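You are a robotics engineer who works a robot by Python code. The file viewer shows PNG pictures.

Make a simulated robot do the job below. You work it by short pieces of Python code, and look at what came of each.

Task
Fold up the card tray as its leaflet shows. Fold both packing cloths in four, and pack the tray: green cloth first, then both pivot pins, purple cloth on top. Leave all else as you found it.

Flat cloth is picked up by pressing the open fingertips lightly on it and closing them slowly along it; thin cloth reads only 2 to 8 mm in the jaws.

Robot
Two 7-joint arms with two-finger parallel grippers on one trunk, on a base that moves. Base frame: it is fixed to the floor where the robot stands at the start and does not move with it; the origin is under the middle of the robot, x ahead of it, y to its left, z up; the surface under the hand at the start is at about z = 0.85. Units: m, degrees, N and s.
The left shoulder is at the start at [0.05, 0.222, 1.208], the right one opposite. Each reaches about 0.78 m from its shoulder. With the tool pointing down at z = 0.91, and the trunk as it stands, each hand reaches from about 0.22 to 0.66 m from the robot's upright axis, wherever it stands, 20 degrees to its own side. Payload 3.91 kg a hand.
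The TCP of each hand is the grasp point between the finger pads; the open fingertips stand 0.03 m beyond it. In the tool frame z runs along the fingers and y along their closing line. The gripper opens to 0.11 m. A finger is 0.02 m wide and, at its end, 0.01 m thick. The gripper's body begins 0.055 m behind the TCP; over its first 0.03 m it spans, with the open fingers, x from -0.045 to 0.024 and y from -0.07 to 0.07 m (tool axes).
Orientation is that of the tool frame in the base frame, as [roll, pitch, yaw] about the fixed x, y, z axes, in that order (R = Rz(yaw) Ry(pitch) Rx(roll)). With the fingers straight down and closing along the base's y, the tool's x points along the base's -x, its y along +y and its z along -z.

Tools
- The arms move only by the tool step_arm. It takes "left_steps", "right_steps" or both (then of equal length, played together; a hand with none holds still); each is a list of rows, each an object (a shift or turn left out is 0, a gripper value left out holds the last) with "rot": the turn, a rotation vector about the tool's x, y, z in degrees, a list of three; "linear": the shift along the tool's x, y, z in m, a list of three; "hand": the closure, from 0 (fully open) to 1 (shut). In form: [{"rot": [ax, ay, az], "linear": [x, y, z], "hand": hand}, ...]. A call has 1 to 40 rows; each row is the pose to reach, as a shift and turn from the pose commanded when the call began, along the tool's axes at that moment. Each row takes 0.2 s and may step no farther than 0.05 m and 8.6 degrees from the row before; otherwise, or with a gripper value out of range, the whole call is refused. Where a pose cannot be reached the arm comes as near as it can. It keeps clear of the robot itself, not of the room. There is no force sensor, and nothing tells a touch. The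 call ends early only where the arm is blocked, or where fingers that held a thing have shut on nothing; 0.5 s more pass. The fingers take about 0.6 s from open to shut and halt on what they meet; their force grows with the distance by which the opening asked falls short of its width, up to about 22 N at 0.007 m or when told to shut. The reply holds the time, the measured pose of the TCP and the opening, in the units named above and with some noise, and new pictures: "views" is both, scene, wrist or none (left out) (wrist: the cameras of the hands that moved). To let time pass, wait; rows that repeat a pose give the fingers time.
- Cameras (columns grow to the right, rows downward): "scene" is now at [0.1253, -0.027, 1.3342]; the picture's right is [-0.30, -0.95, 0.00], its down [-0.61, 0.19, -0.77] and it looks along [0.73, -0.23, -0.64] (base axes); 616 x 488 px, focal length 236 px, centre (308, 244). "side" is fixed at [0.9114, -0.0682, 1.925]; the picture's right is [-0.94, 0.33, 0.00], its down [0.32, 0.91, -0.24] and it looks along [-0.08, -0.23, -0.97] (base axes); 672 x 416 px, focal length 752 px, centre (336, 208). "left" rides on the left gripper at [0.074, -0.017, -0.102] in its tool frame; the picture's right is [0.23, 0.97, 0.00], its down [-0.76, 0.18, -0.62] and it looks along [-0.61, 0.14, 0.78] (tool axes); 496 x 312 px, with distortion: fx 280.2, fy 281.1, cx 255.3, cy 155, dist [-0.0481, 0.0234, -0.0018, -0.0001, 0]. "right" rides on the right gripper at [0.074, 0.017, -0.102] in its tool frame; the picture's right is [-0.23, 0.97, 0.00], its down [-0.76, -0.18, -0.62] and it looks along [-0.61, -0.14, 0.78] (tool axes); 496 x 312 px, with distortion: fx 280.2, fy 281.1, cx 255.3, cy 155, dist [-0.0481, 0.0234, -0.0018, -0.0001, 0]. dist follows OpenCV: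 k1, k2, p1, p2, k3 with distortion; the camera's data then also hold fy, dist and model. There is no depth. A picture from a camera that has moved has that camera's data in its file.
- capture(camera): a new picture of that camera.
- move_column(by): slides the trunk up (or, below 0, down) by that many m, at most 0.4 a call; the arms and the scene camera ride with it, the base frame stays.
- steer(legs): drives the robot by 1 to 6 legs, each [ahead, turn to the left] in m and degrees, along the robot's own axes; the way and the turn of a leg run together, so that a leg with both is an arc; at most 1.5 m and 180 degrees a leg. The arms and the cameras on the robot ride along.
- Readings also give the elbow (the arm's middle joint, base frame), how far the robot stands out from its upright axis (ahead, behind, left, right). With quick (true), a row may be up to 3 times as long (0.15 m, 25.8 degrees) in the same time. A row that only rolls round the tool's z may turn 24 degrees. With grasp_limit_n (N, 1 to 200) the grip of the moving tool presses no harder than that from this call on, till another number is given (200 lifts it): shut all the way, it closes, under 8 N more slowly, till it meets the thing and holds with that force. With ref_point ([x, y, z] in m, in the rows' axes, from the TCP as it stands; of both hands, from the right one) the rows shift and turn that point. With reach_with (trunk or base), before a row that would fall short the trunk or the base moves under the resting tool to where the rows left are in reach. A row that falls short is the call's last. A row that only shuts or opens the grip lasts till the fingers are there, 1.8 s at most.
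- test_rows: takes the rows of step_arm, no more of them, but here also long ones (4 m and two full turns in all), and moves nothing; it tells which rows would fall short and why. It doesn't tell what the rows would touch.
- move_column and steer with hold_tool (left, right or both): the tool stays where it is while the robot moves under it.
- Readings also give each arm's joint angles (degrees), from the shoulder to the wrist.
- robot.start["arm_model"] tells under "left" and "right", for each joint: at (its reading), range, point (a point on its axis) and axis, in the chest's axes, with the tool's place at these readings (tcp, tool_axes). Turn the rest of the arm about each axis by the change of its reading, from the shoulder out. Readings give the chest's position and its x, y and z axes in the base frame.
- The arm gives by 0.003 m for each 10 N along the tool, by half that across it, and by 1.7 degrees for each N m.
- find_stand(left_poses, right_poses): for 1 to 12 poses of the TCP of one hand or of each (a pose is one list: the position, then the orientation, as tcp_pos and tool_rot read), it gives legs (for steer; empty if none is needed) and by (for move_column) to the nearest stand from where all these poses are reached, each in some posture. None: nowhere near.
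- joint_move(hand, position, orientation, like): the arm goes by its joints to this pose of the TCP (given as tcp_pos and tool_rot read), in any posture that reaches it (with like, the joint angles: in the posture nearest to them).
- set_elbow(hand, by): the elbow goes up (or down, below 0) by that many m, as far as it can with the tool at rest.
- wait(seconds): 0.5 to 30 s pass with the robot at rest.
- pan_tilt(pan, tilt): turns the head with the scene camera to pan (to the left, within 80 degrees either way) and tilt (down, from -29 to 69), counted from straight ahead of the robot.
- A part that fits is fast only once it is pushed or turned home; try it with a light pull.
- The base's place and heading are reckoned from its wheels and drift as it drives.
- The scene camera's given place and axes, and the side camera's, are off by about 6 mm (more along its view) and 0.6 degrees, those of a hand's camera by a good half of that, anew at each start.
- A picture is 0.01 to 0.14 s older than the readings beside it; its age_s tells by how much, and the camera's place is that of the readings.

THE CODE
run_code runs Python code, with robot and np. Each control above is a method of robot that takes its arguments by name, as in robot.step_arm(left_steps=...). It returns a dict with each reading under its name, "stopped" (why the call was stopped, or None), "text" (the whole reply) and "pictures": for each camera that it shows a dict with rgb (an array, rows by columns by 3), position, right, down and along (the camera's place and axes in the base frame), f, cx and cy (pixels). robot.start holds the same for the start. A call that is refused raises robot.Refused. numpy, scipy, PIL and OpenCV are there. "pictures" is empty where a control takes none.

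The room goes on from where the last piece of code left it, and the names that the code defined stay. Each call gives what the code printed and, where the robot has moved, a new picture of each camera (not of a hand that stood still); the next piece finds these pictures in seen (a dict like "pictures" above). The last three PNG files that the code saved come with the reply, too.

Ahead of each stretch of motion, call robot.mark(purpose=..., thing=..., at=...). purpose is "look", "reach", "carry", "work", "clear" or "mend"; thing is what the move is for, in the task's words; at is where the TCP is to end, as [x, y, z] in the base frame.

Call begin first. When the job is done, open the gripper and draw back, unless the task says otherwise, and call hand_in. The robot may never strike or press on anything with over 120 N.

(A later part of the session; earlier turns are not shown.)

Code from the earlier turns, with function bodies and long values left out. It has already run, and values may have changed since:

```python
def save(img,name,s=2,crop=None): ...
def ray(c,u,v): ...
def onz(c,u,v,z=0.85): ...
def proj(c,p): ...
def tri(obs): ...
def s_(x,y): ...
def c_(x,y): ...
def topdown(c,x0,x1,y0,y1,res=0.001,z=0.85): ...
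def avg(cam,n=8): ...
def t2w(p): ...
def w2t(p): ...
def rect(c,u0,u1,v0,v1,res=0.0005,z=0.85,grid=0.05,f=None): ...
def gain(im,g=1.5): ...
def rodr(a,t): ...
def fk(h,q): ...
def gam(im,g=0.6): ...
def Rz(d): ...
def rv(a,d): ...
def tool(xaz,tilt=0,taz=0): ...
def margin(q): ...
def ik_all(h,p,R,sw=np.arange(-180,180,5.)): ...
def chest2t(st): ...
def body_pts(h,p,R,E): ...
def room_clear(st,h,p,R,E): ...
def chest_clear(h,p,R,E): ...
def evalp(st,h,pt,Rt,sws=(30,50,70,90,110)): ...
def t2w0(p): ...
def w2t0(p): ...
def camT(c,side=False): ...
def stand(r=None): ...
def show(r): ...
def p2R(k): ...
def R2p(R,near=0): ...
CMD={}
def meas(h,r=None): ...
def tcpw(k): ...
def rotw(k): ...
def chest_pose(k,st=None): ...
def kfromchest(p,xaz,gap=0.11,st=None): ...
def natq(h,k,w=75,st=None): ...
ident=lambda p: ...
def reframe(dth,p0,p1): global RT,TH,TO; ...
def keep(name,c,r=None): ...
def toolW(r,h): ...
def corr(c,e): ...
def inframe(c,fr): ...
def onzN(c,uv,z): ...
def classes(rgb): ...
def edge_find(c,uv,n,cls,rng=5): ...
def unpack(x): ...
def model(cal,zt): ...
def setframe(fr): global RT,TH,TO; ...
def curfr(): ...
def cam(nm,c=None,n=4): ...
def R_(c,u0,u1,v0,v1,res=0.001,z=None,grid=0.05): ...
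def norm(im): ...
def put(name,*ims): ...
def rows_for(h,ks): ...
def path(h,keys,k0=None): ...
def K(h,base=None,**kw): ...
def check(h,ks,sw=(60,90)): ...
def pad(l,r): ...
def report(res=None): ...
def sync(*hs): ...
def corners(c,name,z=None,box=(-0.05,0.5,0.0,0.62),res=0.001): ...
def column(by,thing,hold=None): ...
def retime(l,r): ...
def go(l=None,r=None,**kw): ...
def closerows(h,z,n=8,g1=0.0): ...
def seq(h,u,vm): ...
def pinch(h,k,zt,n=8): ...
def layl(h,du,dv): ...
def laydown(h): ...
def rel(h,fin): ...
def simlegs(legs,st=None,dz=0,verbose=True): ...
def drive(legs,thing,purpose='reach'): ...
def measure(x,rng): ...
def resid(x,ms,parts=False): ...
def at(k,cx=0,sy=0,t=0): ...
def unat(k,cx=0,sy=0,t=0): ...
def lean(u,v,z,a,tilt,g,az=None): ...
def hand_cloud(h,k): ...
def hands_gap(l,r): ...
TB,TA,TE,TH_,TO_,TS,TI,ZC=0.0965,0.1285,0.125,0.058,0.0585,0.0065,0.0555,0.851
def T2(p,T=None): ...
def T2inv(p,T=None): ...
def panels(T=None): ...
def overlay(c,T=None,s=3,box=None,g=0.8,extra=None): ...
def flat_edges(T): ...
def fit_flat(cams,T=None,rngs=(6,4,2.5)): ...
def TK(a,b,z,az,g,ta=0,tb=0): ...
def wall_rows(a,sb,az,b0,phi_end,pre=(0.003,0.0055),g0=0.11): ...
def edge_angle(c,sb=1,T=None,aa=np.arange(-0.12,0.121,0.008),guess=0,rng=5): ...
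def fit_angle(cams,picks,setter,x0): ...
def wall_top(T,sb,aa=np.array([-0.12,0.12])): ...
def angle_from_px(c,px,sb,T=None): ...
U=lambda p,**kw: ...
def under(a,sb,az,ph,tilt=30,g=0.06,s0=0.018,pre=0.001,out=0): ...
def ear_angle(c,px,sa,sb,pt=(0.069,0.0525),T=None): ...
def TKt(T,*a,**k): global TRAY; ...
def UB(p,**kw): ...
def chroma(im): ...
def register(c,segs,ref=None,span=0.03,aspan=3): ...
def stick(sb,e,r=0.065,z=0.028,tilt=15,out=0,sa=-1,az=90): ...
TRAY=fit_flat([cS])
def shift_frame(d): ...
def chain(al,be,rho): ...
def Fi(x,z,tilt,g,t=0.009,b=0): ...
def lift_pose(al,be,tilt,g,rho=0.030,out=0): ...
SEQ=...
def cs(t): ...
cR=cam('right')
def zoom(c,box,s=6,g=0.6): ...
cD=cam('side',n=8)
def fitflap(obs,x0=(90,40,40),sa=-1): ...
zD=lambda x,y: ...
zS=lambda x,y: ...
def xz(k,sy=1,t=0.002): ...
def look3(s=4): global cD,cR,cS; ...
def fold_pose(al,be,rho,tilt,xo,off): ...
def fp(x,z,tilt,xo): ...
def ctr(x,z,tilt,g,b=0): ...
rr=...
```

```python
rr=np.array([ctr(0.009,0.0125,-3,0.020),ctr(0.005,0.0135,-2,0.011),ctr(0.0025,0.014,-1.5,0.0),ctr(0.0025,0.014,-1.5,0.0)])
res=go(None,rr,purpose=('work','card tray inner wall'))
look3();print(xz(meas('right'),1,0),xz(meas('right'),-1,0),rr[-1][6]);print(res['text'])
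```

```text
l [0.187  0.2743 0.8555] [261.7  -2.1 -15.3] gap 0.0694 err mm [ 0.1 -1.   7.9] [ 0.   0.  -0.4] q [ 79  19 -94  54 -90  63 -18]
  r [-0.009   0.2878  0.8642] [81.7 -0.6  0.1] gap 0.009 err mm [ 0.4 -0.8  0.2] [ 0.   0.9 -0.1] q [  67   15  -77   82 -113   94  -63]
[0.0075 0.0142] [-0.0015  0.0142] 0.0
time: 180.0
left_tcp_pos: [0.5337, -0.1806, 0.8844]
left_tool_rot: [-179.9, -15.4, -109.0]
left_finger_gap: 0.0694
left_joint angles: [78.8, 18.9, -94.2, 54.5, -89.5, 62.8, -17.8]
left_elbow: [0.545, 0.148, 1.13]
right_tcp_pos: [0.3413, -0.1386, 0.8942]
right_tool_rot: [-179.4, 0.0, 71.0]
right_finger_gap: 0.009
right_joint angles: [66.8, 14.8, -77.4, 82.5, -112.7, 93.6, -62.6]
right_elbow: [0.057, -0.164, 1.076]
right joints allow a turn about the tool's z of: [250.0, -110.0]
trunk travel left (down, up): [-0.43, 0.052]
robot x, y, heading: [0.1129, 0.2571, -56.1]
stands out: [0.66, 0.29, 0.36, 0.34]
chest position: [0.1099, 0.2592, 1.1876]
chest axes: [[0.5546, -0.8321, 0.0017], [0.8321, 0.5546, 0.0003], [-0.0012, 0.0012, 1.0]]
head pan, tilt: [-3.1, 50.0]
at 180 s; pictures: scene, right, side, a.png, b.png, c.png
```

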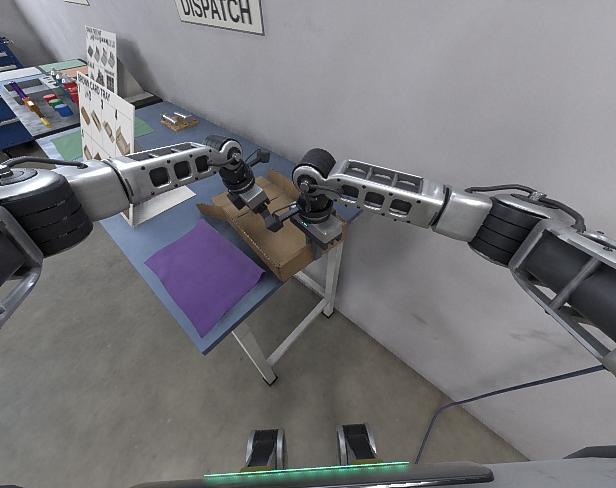

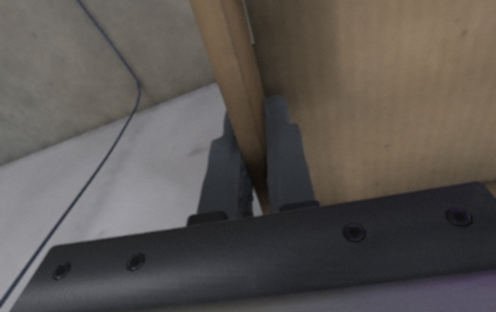

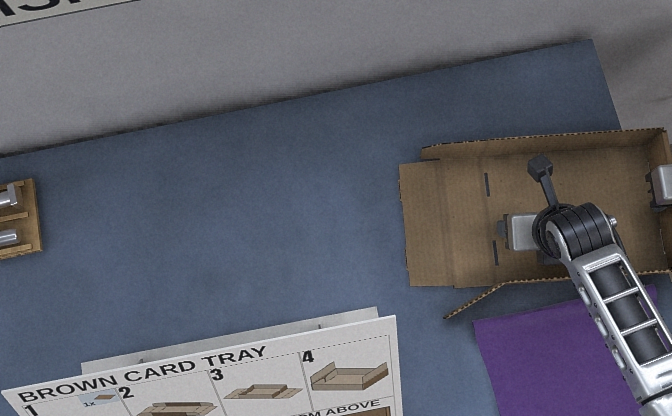

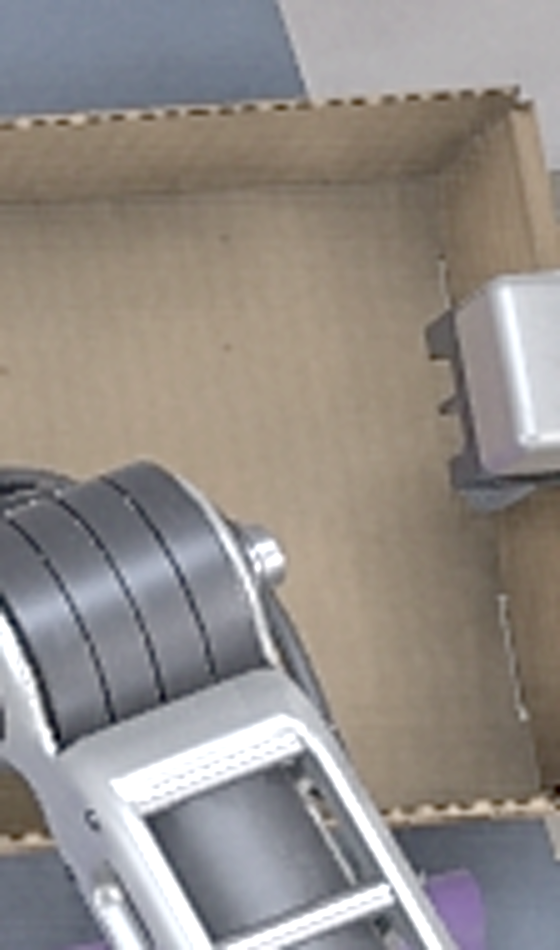

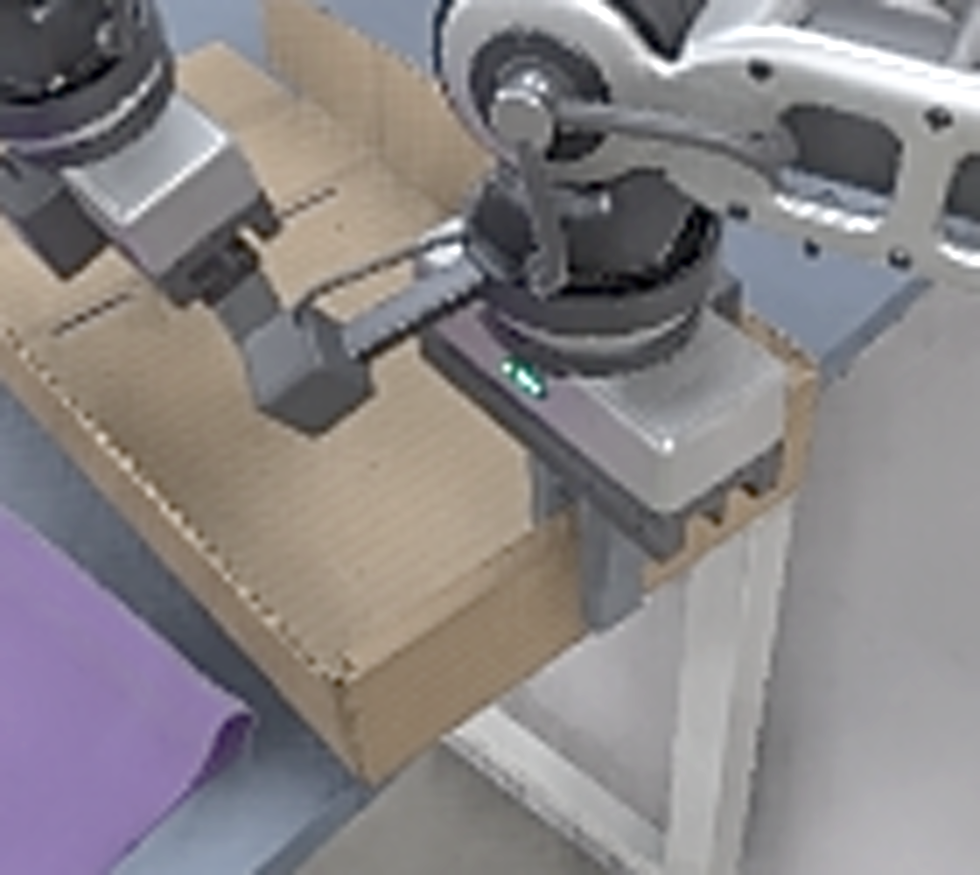

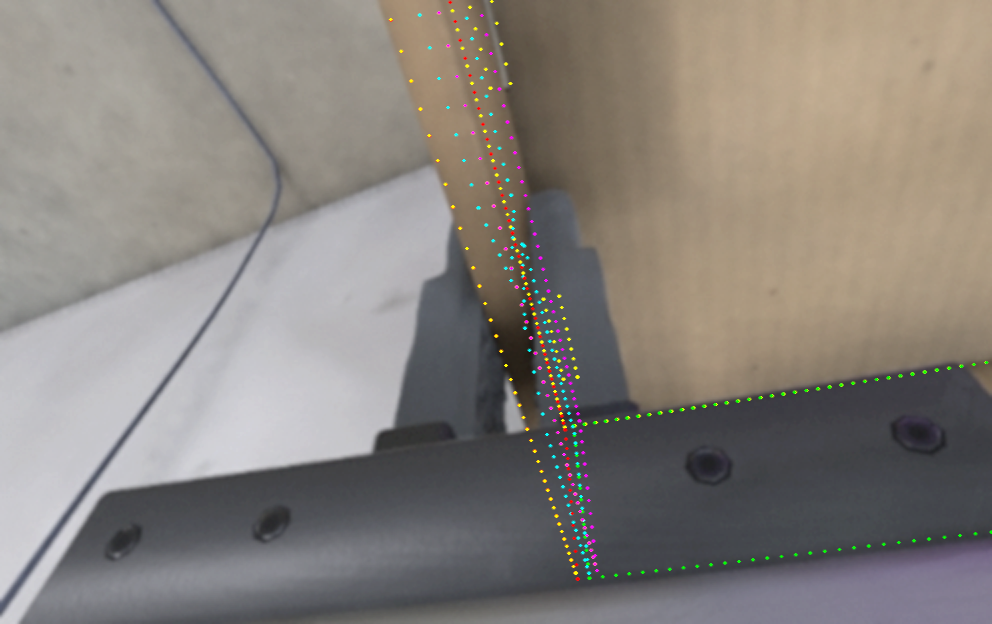

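```python
print('back wall',angle_from_px(cD,zD(400,98),-1),'front',angle_from_px(cD,zD(480,807),1))
rr=np.array([ctr(0.0025,0.008,-1.5,0.0),ctr(0.0025,0.002,-1.5,0.0),ctr(0.0025,-0.001,-1.5,0.0)])
res=go(None,rr,purpose=('work','card tray tabs'))
look3();print(xz(meas('right'),1,0),xz(meas('right'),-1,0),rr[-1][6])
```

```text
back wall [np.float64(85.0)] front [np.float64(85.25)]
  l [0.187  0.2744 0.8555] [261.7  -2.1 -15.6] gap 0.0694 err mm [ 0.1 -0.9  7.9] [ 0.   0.1 -0.7] q [ 79  19 -94  54 -89  62 -18]
  r [-0.009   0.2878  0.8629] [81.7 -0.7  0.1] gap 0.0093 err mm [ 0.4 -0.9 13.9] [ 0.   0.8 -0.1] q [  67   14  -78   82 -113   93  -63]
[0.0077 0.0128] [-0.0016  0.013 ] 0.0
at 181 s; pictures: scene, side, a.png, b.png, c.png
```

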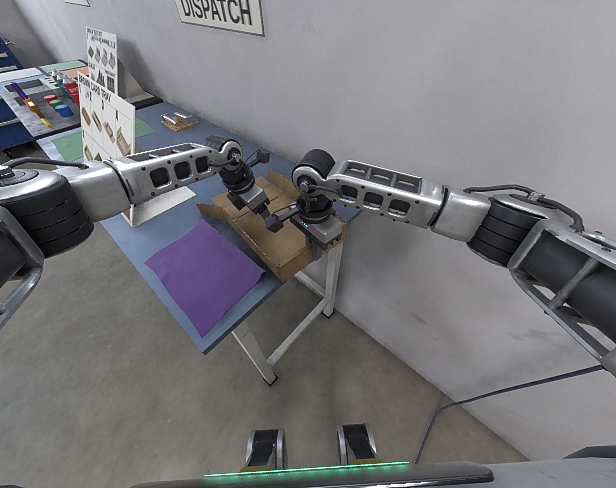

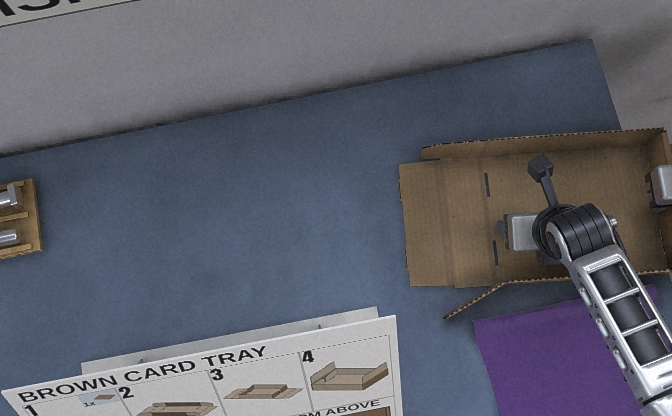

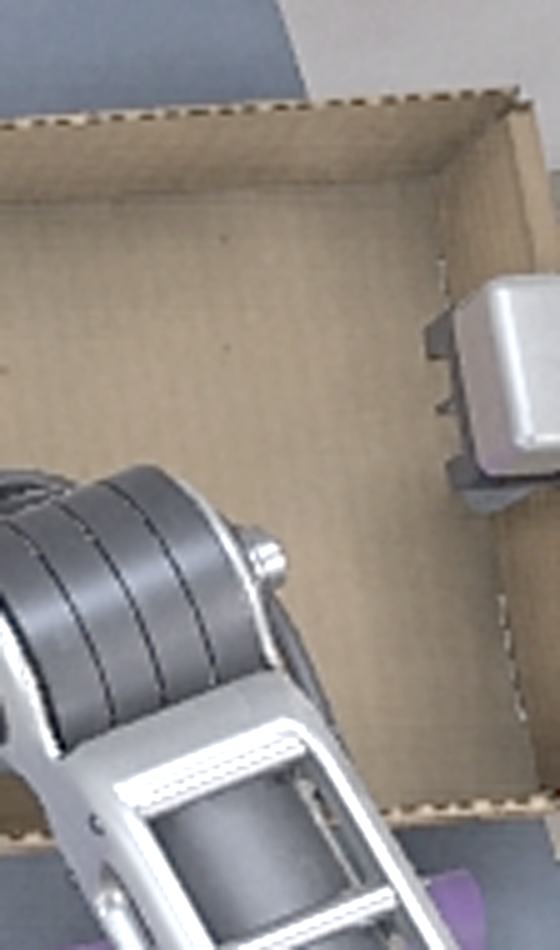

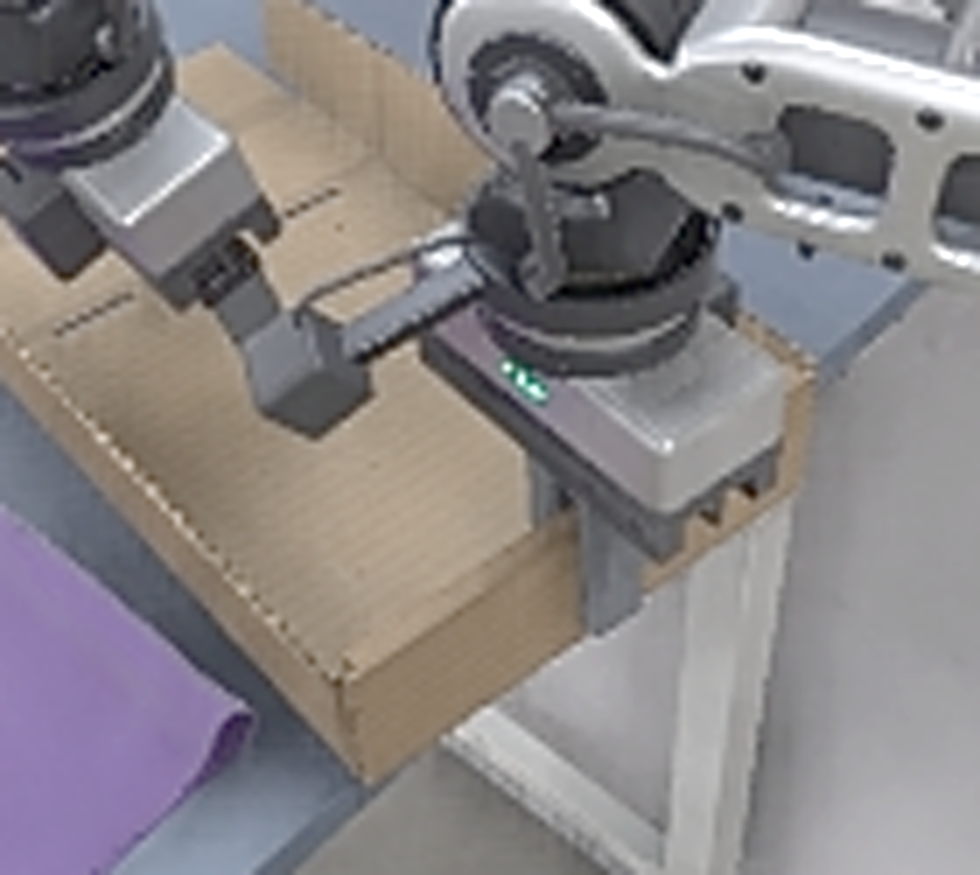

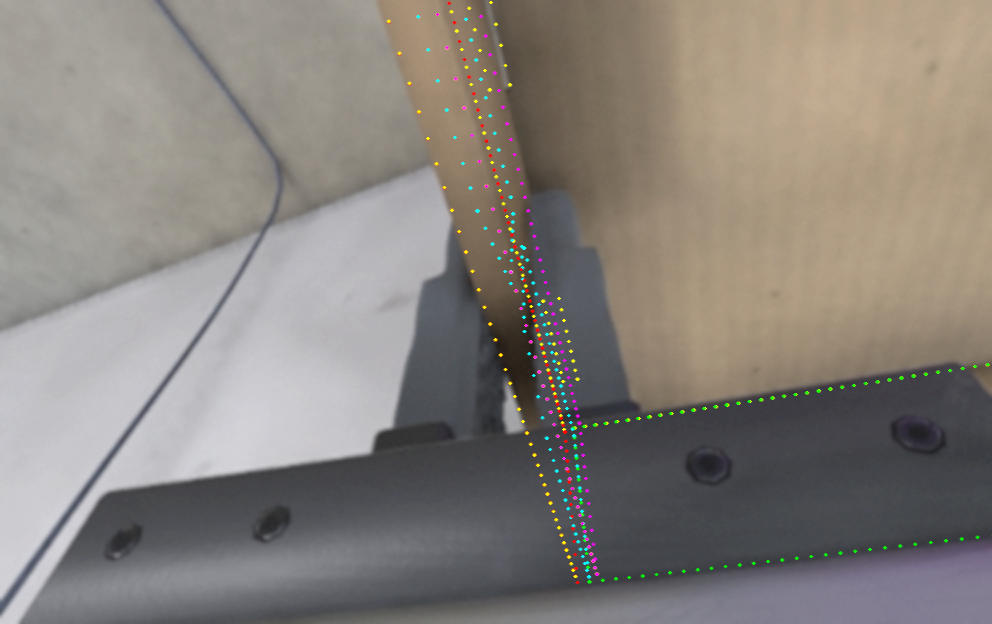

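```python
rr=np.array([ctr(0.0025,-0.001,-1.5,0.0)]*2)
res=go(None,rr,purpose=('work','card tray tabs'),grasp_limit_n=12)
look3();print(xz(meas('right'),1,0),xz(meas('right'),-1,0),rr[-1][6])
```

```text
l [0.1872 0.2744 0.8555] [261.7  -2.1 -15.5] gap 0.0694 err mm [ 0.3 -1.   7.9] [ 0.   0.1 -0.6] q [ 79  19 -94  54 -89  63 -18]
  r [-0.0088  0.2878  0.8588] [81.7 -0.9 -0.1] gap 0.0093 err mm [ 0.6 -0.8  9.8] [-0.   0.6 -0.3] q [  66   14  -78   82 -113   93  -63]
[0.0079 0.0087] [-0.0014  0.0089] 0.0
at 182 s; pictures: scene, right, side, a.png, b.png, c.png
```

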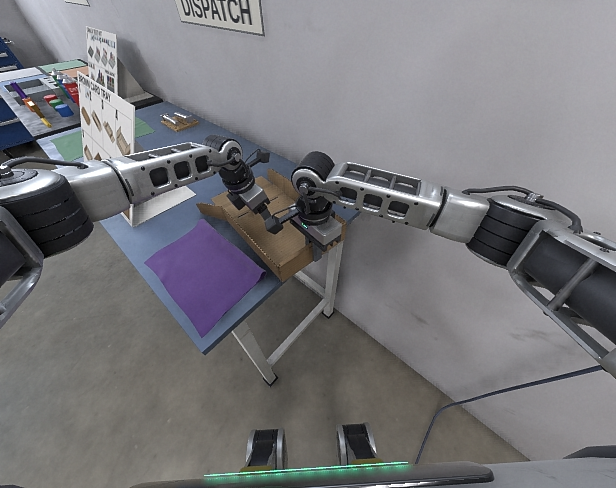

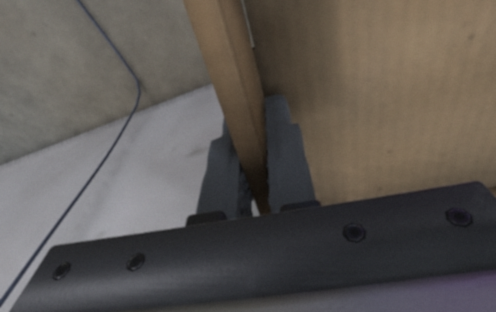

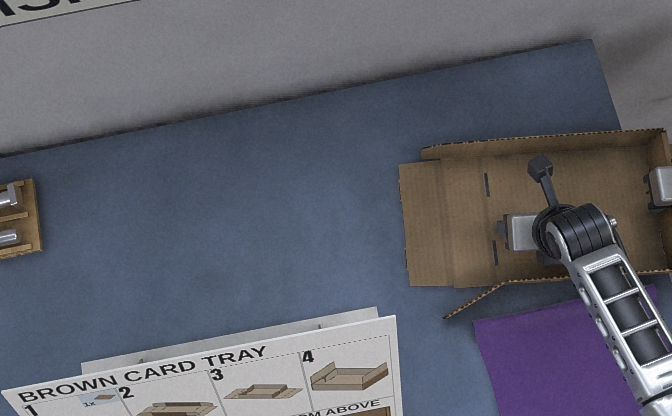

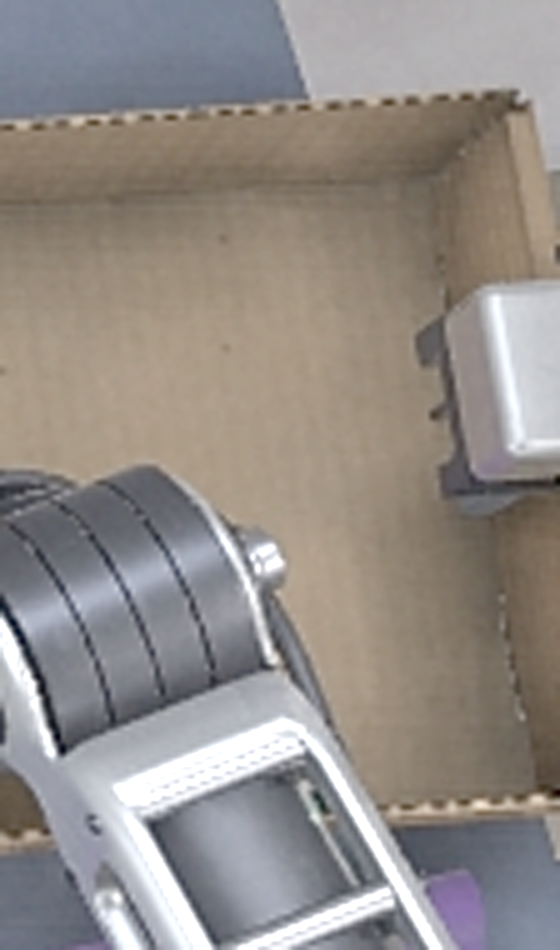

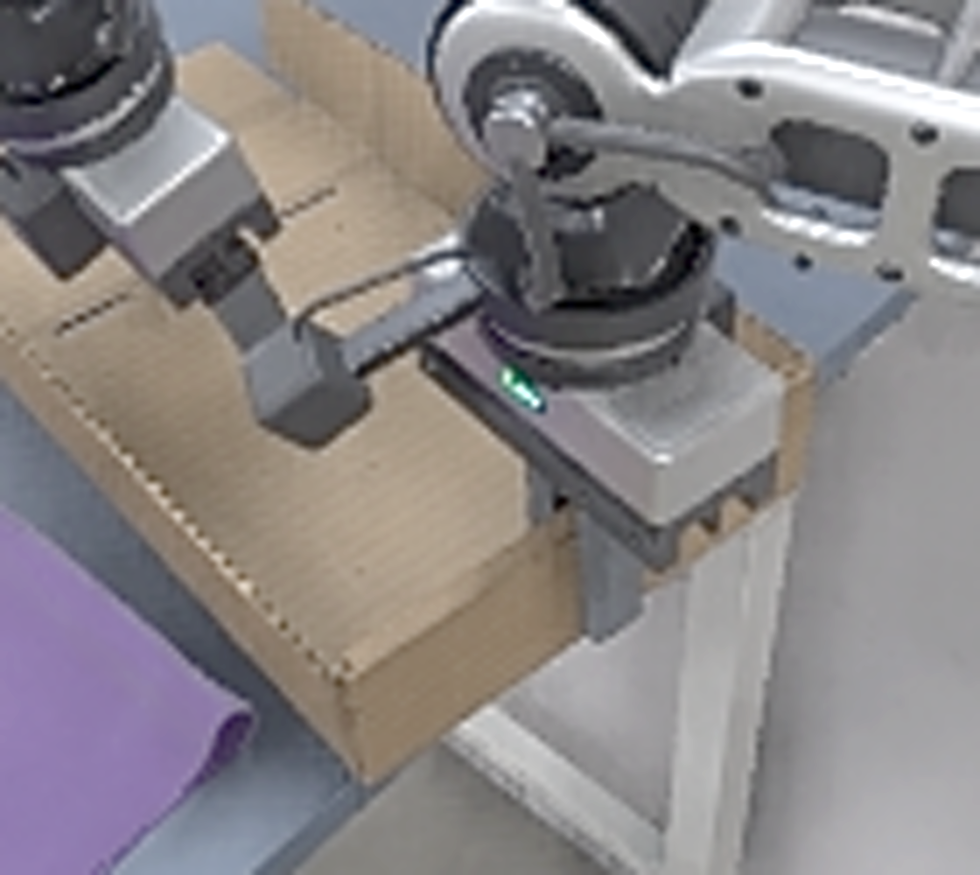

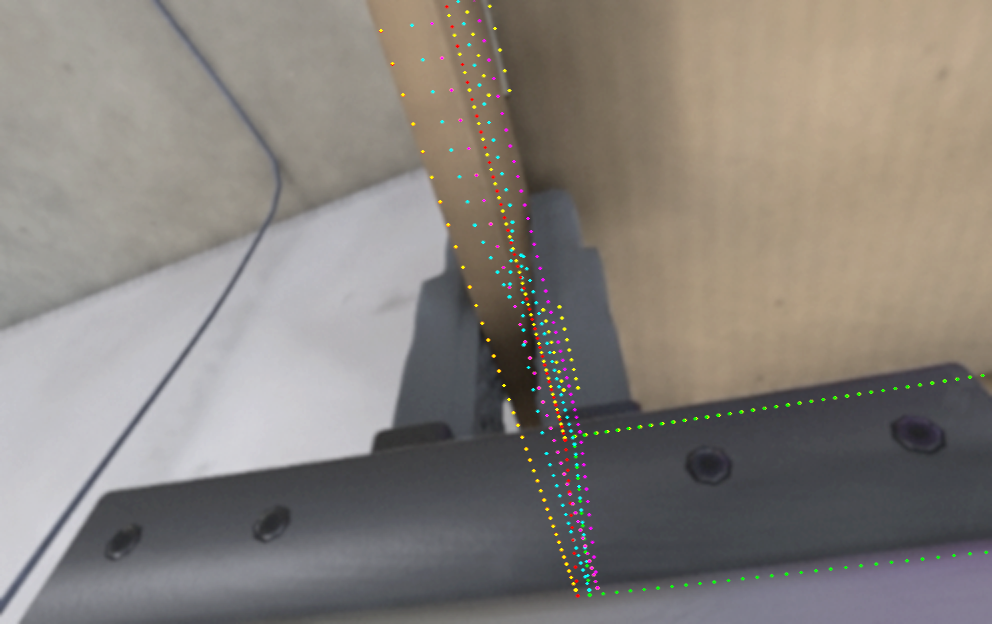

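```python
rr=np.array([ctr(0.003,0.008,-1,0.0),ctr(0.004,0.012,-1,0.020),ctr(0.005,0.025,0,0.028)])
res=go(None,rr,purpose=('clear','card tray end wall'),grasp_limit_n=200)
look3();print(xz(meas('right'),1,0),xz(meas('right'),-1,0),rr[-1][6])
```

```text
l [0.1873 0.2743 0.8554] [261.8  -2.1 -15.4] gap 0.0694 err mm [ 0.4 -1.   7.8] [ 0.1  0.1 -0.5] q [ 79  19 -94  55 -89  63 -18]
  r [-0.0069  0.2879  0.8754] [81.7 -0.1  0. ] gap 0.0282 err mm [ 0.1 -0.4  0.4] [ 0.  -0.1  0. ] q [  68   15  -77   83 -112   94  -62]
[0.0192 0.0254] [-0.009   0.0254] 0.028
at 183 s; pictures: scene, right, side, a.png, b.png, c.png
```

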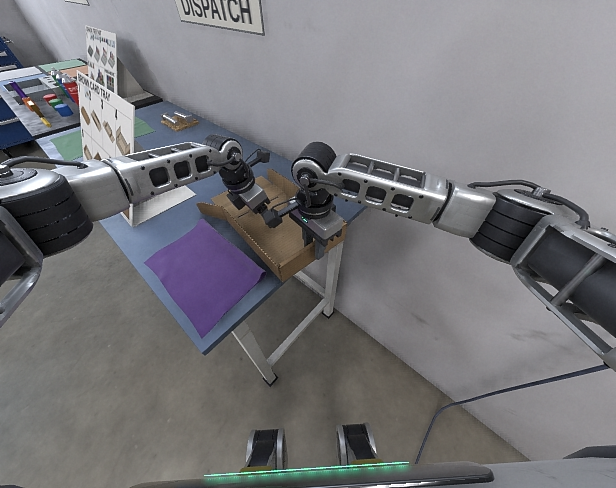

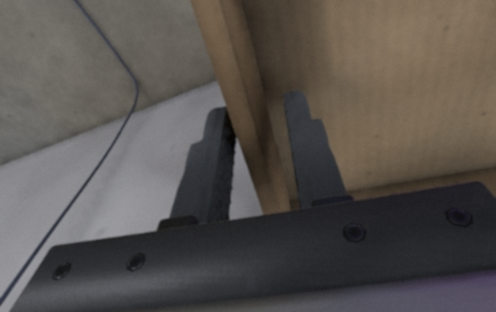

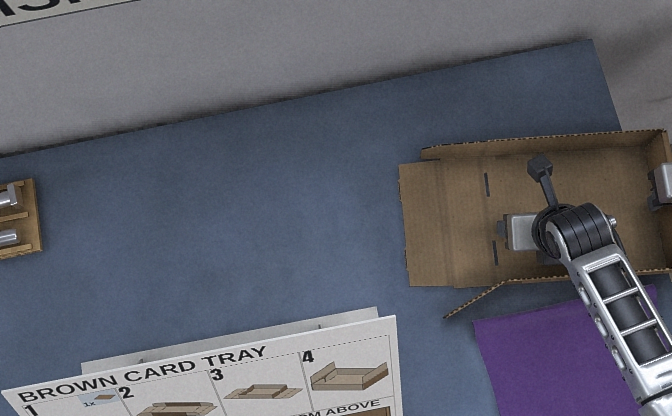

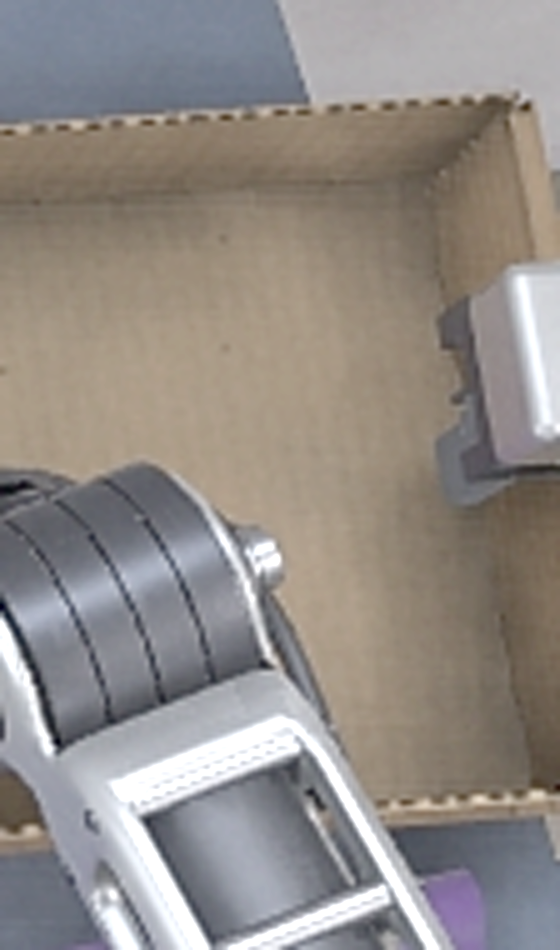

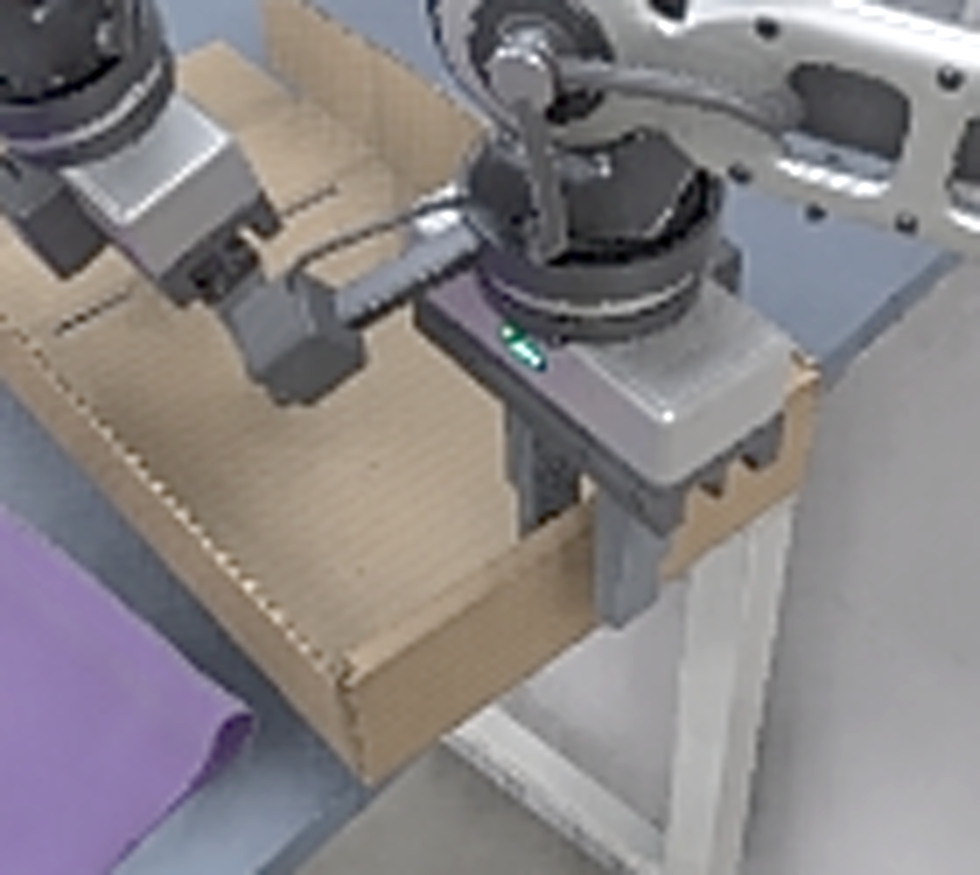

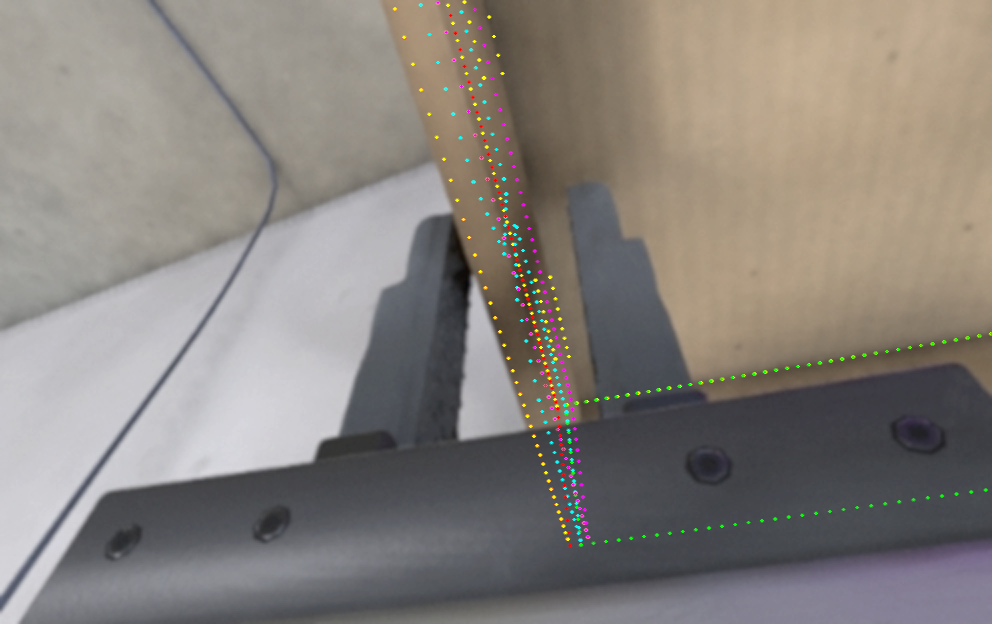

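```python
print(stand())
for h in ['left','right']:
    print(h,[ (j.get('range')) for j in robot.start['arm_model'][h]['joints']] if 'joints' in robot.start['arm_model'][h] else robot.start['arm_model'][h])
```

```text
(np.float64(-0.3096075342356987), np.float64(0.6357124854306933), np.float64(-45.40747075460617), np.float64(1.1875))
left {'at': [85.14, 32.69, -78.62, 110.37, -90.81, 99.63, -102.95], 'range': [[-66.0, 170.0], [-23.0, 147.0], [-147.0, 147.0], [2.0, 144.0], [-164.0, 164.0], [-115.0, 115.0], [-172.0, 172.0]], 'point': [[0.05, 0.1578, 0.0], [0.05, 0.2222, 0.0], [0.1249, 0.2705, -0.0064], [0.3104, 0.3665, -0.0182], [0.3501, 0.2823, -0.0031], [0.3928, 0.094, 0.0296], [0.3928, 0.094, -0.0254]], 'axis': [[0.0, -1.0, 0.0], [0.0848, 0.0, 0.9964], [-0.8386, -0.5401, 0.0714], [0.0231, -0.1661, -0.9858], [-0.2184, 0.9615, -0.1671], [0.9752, 0.2215, -0.0001], [0.0002, -0.0001, 1.0]], 'slides': [False, False, False, False, False, False, False], 'tcp': [0.3928, 0.094, -0.1604], 'tool_axes': [[-1.0, 0.0027, 0.0002], [0.0027, 1.0, 0.0001], [-0.0002, 0.0001, -1.0]]}
right {'at': [63.77, -23.5, 55.58, 99.64, 111.92, 115.16, 116.28], 'range': [[-66.0, 170.0], [-23.0, 147.0], [-147.0, 147.0], [2.0, 144.0], [-164.0, 164.0], [-115.0, 115.0], [-172.0, 172.0]], 'point': [[0.05, -0.1578, 0.0], [0.05, -0.2222, 0.0], [0.1234, -0.1866, -0.0362], [0.3057, -0.1187, -0.1134], [0.3606, -0.1883, -0.081], [0.4388, -0.3474, 0.0021], [0.4387, -0.3474, -0.0529]], 'axis': [[0.0, -1.0, 0.0], [-0.4419, 0.0, -0.8971], [0.8227, 0.3987, -0.4053], [-0.1624, -0.5183, -0.8396], [0.3994, -0.8126, 0.4244], [0.8977, 0.4407, -0.001], [-0.0013, 0.0003, -1.0]], 'slides': [False, False, False, False, False, False, False], 'tcp': [0.4386, -0.3474, -0.1879], 'tool_axes': [[-1.0, 0.0023, 0.0013], [0.0023, 1.0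, 0.0003], [-0.0013, 0.0003, -1.0]]}
at 183 s; pictures: none, as the robot has not moved
```

```python
def rq(h,k,st=None,sw=(45,60,75,90,105)):
    st=st or stand();p,R=chest_pose(k,st);best=None
    for s in sw:
        o=[a for a in ik_all(h,p,R,[s]) if a[1][5]>0]
        if not o: continue
        a=max(o,key=lambda a:margin(a[1]));m=margin(a[1])
        if best is None or m>best[0]: best=(m,s,a[1],room_clear(st,h,p,R,a[2]),chest_clear(h,p,R,a[2]))
    return best
def prq(h,k,st=None,**kw):
    b=rq(h,k,st,**kw)
    print('  ',h[0],np.round(k[:4],3),'none' if b is None else 'm%d sw%d q%s stand%.3f wall%.3f chest%.3f'%(b[0],b[1],np.round(b[2]).astype(int),*b[3],b[4]))
st0=stand()
def mkT(u,v,yaw): return dict(TRAY,u=u,v=v,yaw=yaw)
T0=dict(TRAY)
for st in [st0,(st0[0]+0.012,st0[1]-0.014,st0[2]-7,st0[3]),(st0[0]+0.03,st0[1]-0.03,st0[2],st0[3])]:
    print(np.round(st,3))
    for ga in(0.05,0.09):
        for T in [T0,mkT(0.17,0.2,82),mkT(0.115,0.272,174)]:
            prq('left',TKt(T,ga,0.0985,0.03,180,0.002),st)
```

```text
[ -0.31    0.636 -45.407   1.188]
   l [  0.179   0.361   0.88  171.692] m38 sw105 q[  90   25 -108   71  -84   73  -99] stand0.205 wall0.302 chest0.224
   l [  0.079   0.263   0.88  262.   ] m27 sw90 q[ 82   4 -94  55 -94  82  -1] stand0.298 wall0.179 chest0.185
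   l [  0.055   0.179   0.88  354.   ] none
   l [  0.219   0.355   0.88  171.692] m39 sw105 q[  89   23 -107   59  -82   74 -108] stand0.166 wall0.297 chest0.220
   l [  0.085   0.303   0.88  262.   ] m35 sw105 q[  90   12 -108   70  -84   73    4] stand0.286 wall0.219 chest0.201
   l [  0.015   0.183   0.88  354.   ] none
[ -0.298   0.622 -52.407   1.188]
   l [  0.179   0.361   0.88  171.692] m37 sw105 q[  92   40 -110   86  -87   72  -91] stand0.203 wall0.302 chest0.249
   l [  0.079   0.263   0.88  262.   ] m38 sw105 q[  90   18 -108   74  -84   73    9] stand0.272 wall0.179 chest0.211
   l [  0.055   0.179   0.88  354.   ] m20 sw90 q[ 82  -3 -93  40 -93  82  89] stand0.324 wall0.122 chest0.174
   l [  0.219   0.355   0.88  171.692] m38 sw105 q[  91   39 -109   76  -85   73  -99] stand0.166 wall0.297 chest0.248
   l [  0.085   0.303   0.88  262.   ] m37 sw105 q[  92   25 -109   85  -87   72   13] stand0.264 wall0.219 chest0.224
   l [  0.015   0.183   0.88  354.   ] m20 sw90 q[ 82  -3 -94  48 -94  82  97] stand0.326 wall0.126 chest0.174
[ -0.28    0.606 -45.407   1.188]
   l [  0.179   0.361   0.88  171.692] m37 sw105 q[  92   31 -109   85  -87   72  -90] stand0.202 wall0.302 chest0.234
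   l [  0.079   0.263   0.88  262.   ] m33 sw90 q[ 82  10 -94  71 -96  82   9] stand0.269 wall0.179 chest0.195
   l [  0.055   0.179   0.88  354.   ] m10 sw90 q[ 81 -13 -95  34 -93  82  87] stand0.331 wall0.122 chest0.160
   l [  0.219   0.355   0.88  171.692] m38 sw105 q[  91   30 -108   75  -85   73  -99] stand0.166 wall0.297 chest0.233
   l [  0.085   0.303   0.88  262.   ] m38 sw105 q[  91   17 -109   83  -86   72   13] stand0.264 wall0.219 chest0.209
   l [  0.015   0.183   0.88  354.   ] m10 sw90 q[ 81 -12 -95  43 -93  82  96] stand0.334 wall0.126 chest0.161
at 183 s; pictures: none, as the robot has not moved
```

```python
st1=simlegs([[0.02,-7]])
T1=dict(u=0.128,v=0.274,yaw=-7,w={1:87,-1:87},e={(1,1):90,(1,-1):90,(-1,1):-2,(-1,-1):-29},o={1:[90,90,90],-1:[0,0,0]})
TRAY_old=TRAY;TRAY=T1
try:
    for sb,es in((1,(-2,45,90,130,161)),(-1,(-29,20,90,130,161))):
        for e in es: prq('right',stick(sb,e),st1)
    for s in [SEQ[0],SEQ[4],SEQ[8],SEQ[-1]]: prq('right',lift_pose(*s,rho=0.046),st1)
    prq('right',ctr(0.003,0.012,-3,0.01),st1);prq('right',ctr(0.025,0.06,0,0.03),st1)
    kl=TK(0.064,0.025,-0.0024,270,0.066,0,-15);prq('left',kl,st1)
    print(hands_gap(kl,np.array([stick(sb,e) for sb in(1,-1) for e in(130,161)])))
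    prq('left',TK(-0.075,-0.0985,0.03,360,0.002),st1)
    prq('left',TK(-0.075,-0.0985,0.075,360,0.03),st1)
finally: TRAY=TRAY_old
```

```text
-> [ -0.296   0.621 -52.407   1.188]
stand 0.195 wall 0.154 leg 0.387 top 0.309
Traceback (most recent call last):
  File "code90", line 6, in <module>
    for e in es: prq('right',stick(sb,e),st1)
                 ~~~^^^^^^^^^^^^^^^^^^^^^^^^^
  File "code89", line 10, in prq
    b=rq(h,k,st,**kw)
  File "code89", line 2, in rq
    st=st or stand();p,R=chest_pose(k,st);best=None
       ^^^^^^^^^^^^^
ValueError: The truth value of an array with more than one element is ambiguous. Use a.any() or a.all()
at 183 s; pictures: none, as the robot has not moved
```

```python
st1=tuple(st1)
TRAY_old=TRAY;TRAY=T1
try:
    for sb,es in((1,(-2,45,90,130,161)),(-1,(-29,20,90,130,161))):
        for e in es: prq('right',stick(sb,e),st1)
    for s in [SEQ[0],SEQ[4],SEQ[8],SEQ[-1]]: prq('right',lift_pose(*s,rho=0.046),st1)
    prq('right',ctr(0.003,0.012,-3,0.01),st1);prq('right',ctr(0.025,0.06,0,0.03),st1)
    kl=TK(0.064,0.025,-0.0024,270,0.066,0,-15);prq('left',kl,st1)
    print(hands_gap(kl,np.array([stick(sb,e) for sb in(1,-1) for e in(130,161)])))
    prq('left',TK(-0.075,-0.0985,0.03,360,0.002),st1)
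    prq('left',TK(-0.075,-0.0985,0.075,360,0.03),st1)
finally: TRAY=TRAY_old
```

```text
r [-0.047  0.408  0.878 83.   ] m30 sw90 q[  81    9 -102  114 -117   75  -26] stand0.429 wall0.165 chest0.103
   r [-0.044  0.359  0.878 83.   ] m32 sw90 q[  81   16 -100  111 -115   73  -36] stand0.432 wall0.148 chest0.143
   r [-0.003  0.324  0.878 83.   ] m36 sw90 q[  81   13  -98   99 -111   70  -46] stand0.397 wall0.154 chest0.188
   r [ 0.039  0.325  0.878 83.   ] m29 sw75 q[  71    6  -85   88 -118   79  -55] stand0.357 wall0.182 chest0.176
   r [ 0.068  0.347  0.878 83.   ] m22 sw75 q[  71   -1  -86   80 -118   78  -54] stand0.324 wall0.204 chest0.166
   r [-0.063  0.154  0.878 83.   ] m48 sw90 q[  79   34  -93   90 -103   67  -77] stand0.508 wall0.122 chest0.234
   r [-0.072  0.209  0.878 83.   ] m42 sw90 q[  79   34  -95  102 -108   68  -65] stand0.496 wall0.122 chest0.215
   r [-0.011  0.257  0.878 83.   ] m43 sw90 q[  80   20  -96   94 -108   68  -58] stand0.423 wall0.139 chest0.206
   r [ 0.029  0.247  0.878 83.   ] m36 sw90 q[  81   13  -96   82 -105   68  -63] stand0.390 wall0.154 chest0.199
   r [ 0.053  0.218  0.878 83.   ] m32 sw90 q[  81   10  -95   71 -101   67  -72] stand0.380 wall0.163 chest0.193
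   r [-0.126  0.305  0.836 83.   ] m16 sw60 q[  34   41  -67  128 -146   75  -60] stand0.551 wall0.192 chest0.102
   r [-0.106  0.303  0.901 83.   ] m12 sw45 q[  30   31  -50  131 -143   91  -68] stand0.529 wall0.217 chest0.102
   r [-0.028  0.293  0.945 83.   ] m26 sw60 q[  57   25  -65  117 -131   86  -57] stand0.449 wall0.160 chest0.157
   r [ 0.024  0.287  0.903 83.   ] m41 sw90 q[  82   18  -96   99 -116   63  -48] stand0.396 wall0.142 chest0.196
   r [ 0.003  0.289  0.862 83.   ] m26 sw90 q[ 80   3 -97  73 -96  83 -64] stand0.368 wall0.184 chest0.181
   r [ 0.025  0.287  0.91  83.   ] m24 sw90 q[ 85   2 -94  72 -94  85 -65] stand0.346 wall0.184 chest0.183
   l [  0.195   0.291   0.848 263.   ] m51 sw90 q[ 75  38 -90  76 -98  63  -6] stand0.184 wall0.246 chest0.240
0.024176010524072516
   l [  0.042   0.185   0.88  353.   ] m22 sw90 q[ 82  -1 -94  46 -94  82  93] stand0.318 wall0.128 chest0.177
   l [  0.042   0.185   0.925 353.   ] m23 sw90 q[ 86   1 -92  49 -92  86  94] stand0.315 wall0.128 chest0.182
at 183 s; pictures: none, as the robot has not moved
```

```python
rr=path('right',[(2,ctr(0.008,0.063,0,0.028)),(1,ctr(0.021,0.069,0,0.028)),(1,ctr(0.028,0.065,0,0.028)),(2,ctr(0.028,0.052,0,0.028))])
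for k in rr: print(xz(k,-1,0))
res=go(None,rr,purpose=('work','card tray tabs'))
look3();print(xz(meas('right'),1,0),xz(meas('right'),-1,0))
```

```text
[-0.0082  0.0418]
[-0.006  0.063]
[0.007 0.069]
[0.014 0.065]
[0.014  0.0573]
[0.014 0.052]
  l [0.1873 0.2743 0.8554] [261.7  -2.1 -15.4] gap 0.0694 err mm [ 0.4 -1.   7.8] [ 0.   0.  -0.5] q [ 79  19 -94  54 -89  63 -18]
  r [0.0181 0.2845 0.909 ] [81.7  0.  -0. ] gap 0.0282 err mm [ 2.3 -0.4  7. ] [ 0.  0. -0.] q [  72   11  -76   77 -109   96  -64]
[0.0445 0.059 ] [0.0163 0.059 ]
at 184 s; pictures: scene, right, side, a.png, b.png, c.png
```

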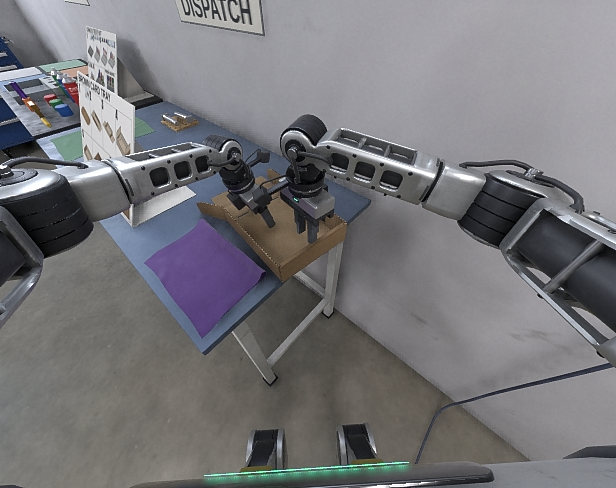

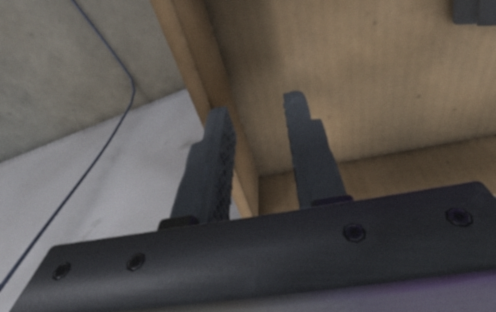

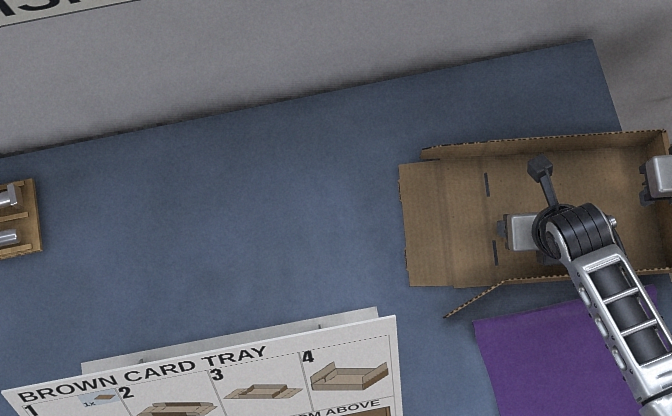

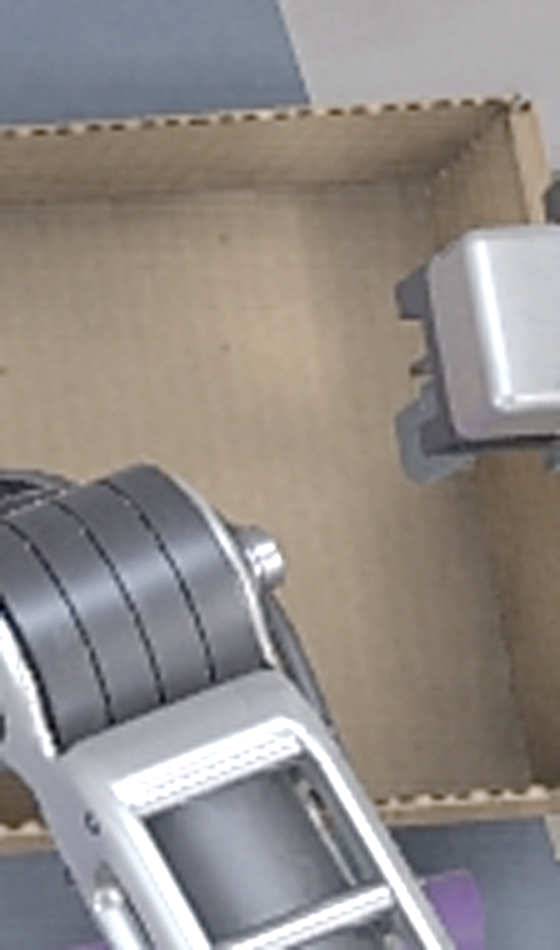

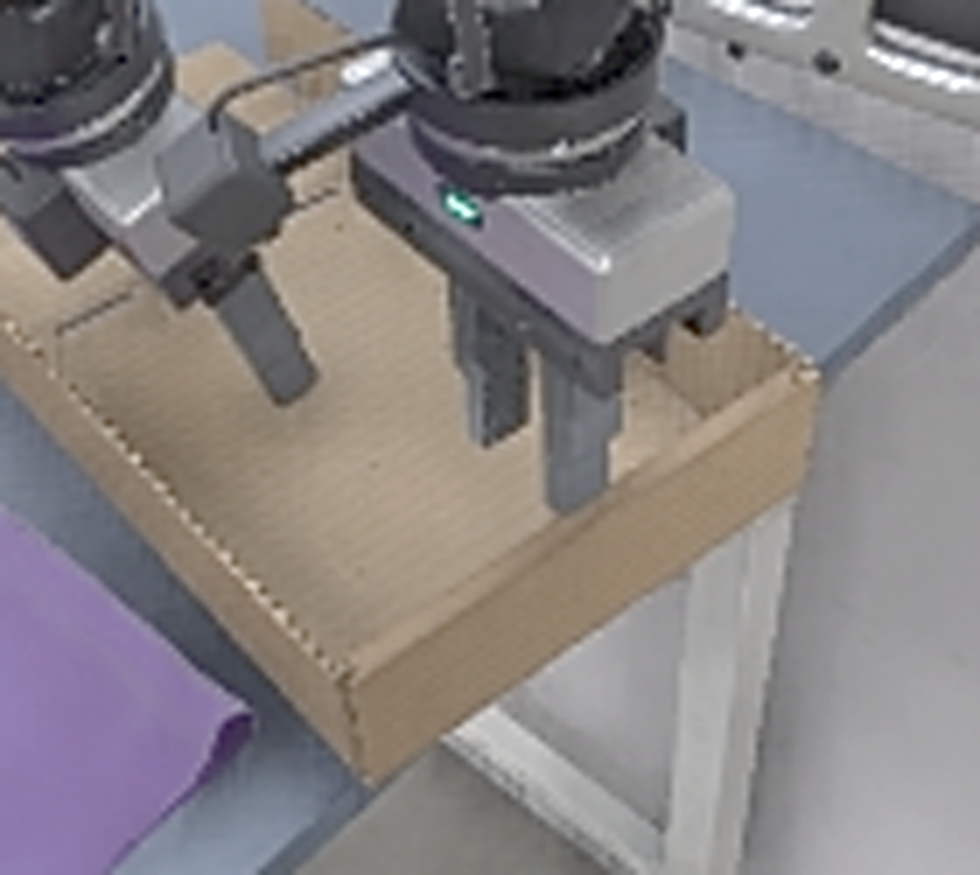

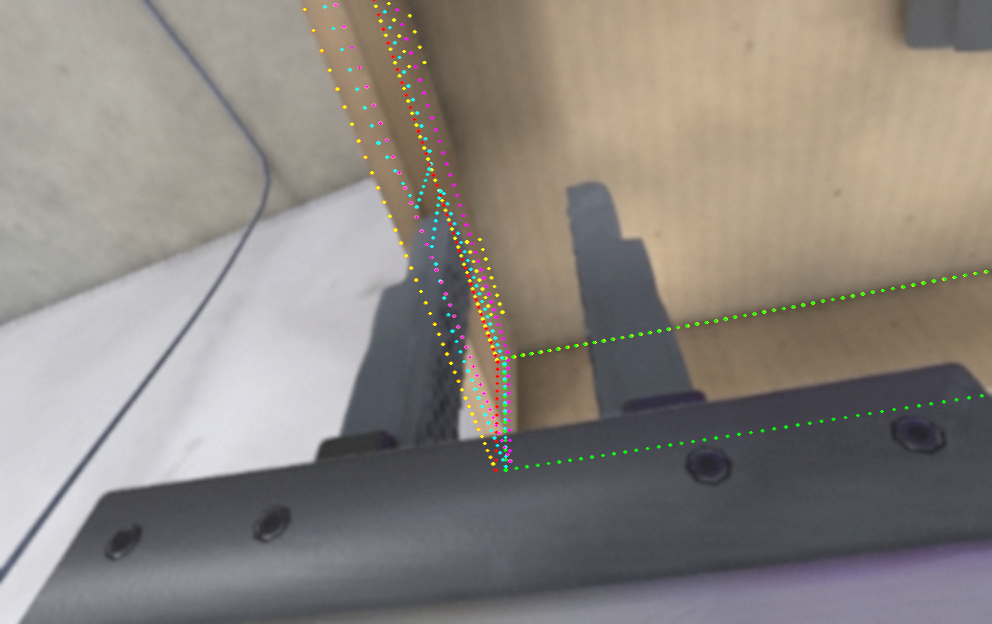

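```python
RW=np.array([-0.15,0.37,0.985,83,15,0,0.0])
rr=path('right',[(2,ctr(0.024,0.078,0,0.028)),(7,RW)])
ll=np.vstack([[CMD['left']]*2,path('left',[(3,TK(0.072,0.035,0.06,262,0.06,0,-12)),(5,TK(0.075,0.07,0.08,224,0.04,0,-6)),(5,TK(0.075,0.0985,0.07,184,0.032)),(3,TK(0.075,0.0987,0.022,180,0.028))])])
print(hands_gap(ll,rr));go(ll,rr,test=True)
```

```text
0.03263241014458826
left: stand 0.173 wall 0.230 chest 0.185 jointmargin 30 step 0.028/8.1 n=19
right: stand 0.357 wall 0.117 chest 0.091 jointmargin 4 step 0.039/3.1 n=19
every row is in reach
at 184 s; pictures: scene, side
```

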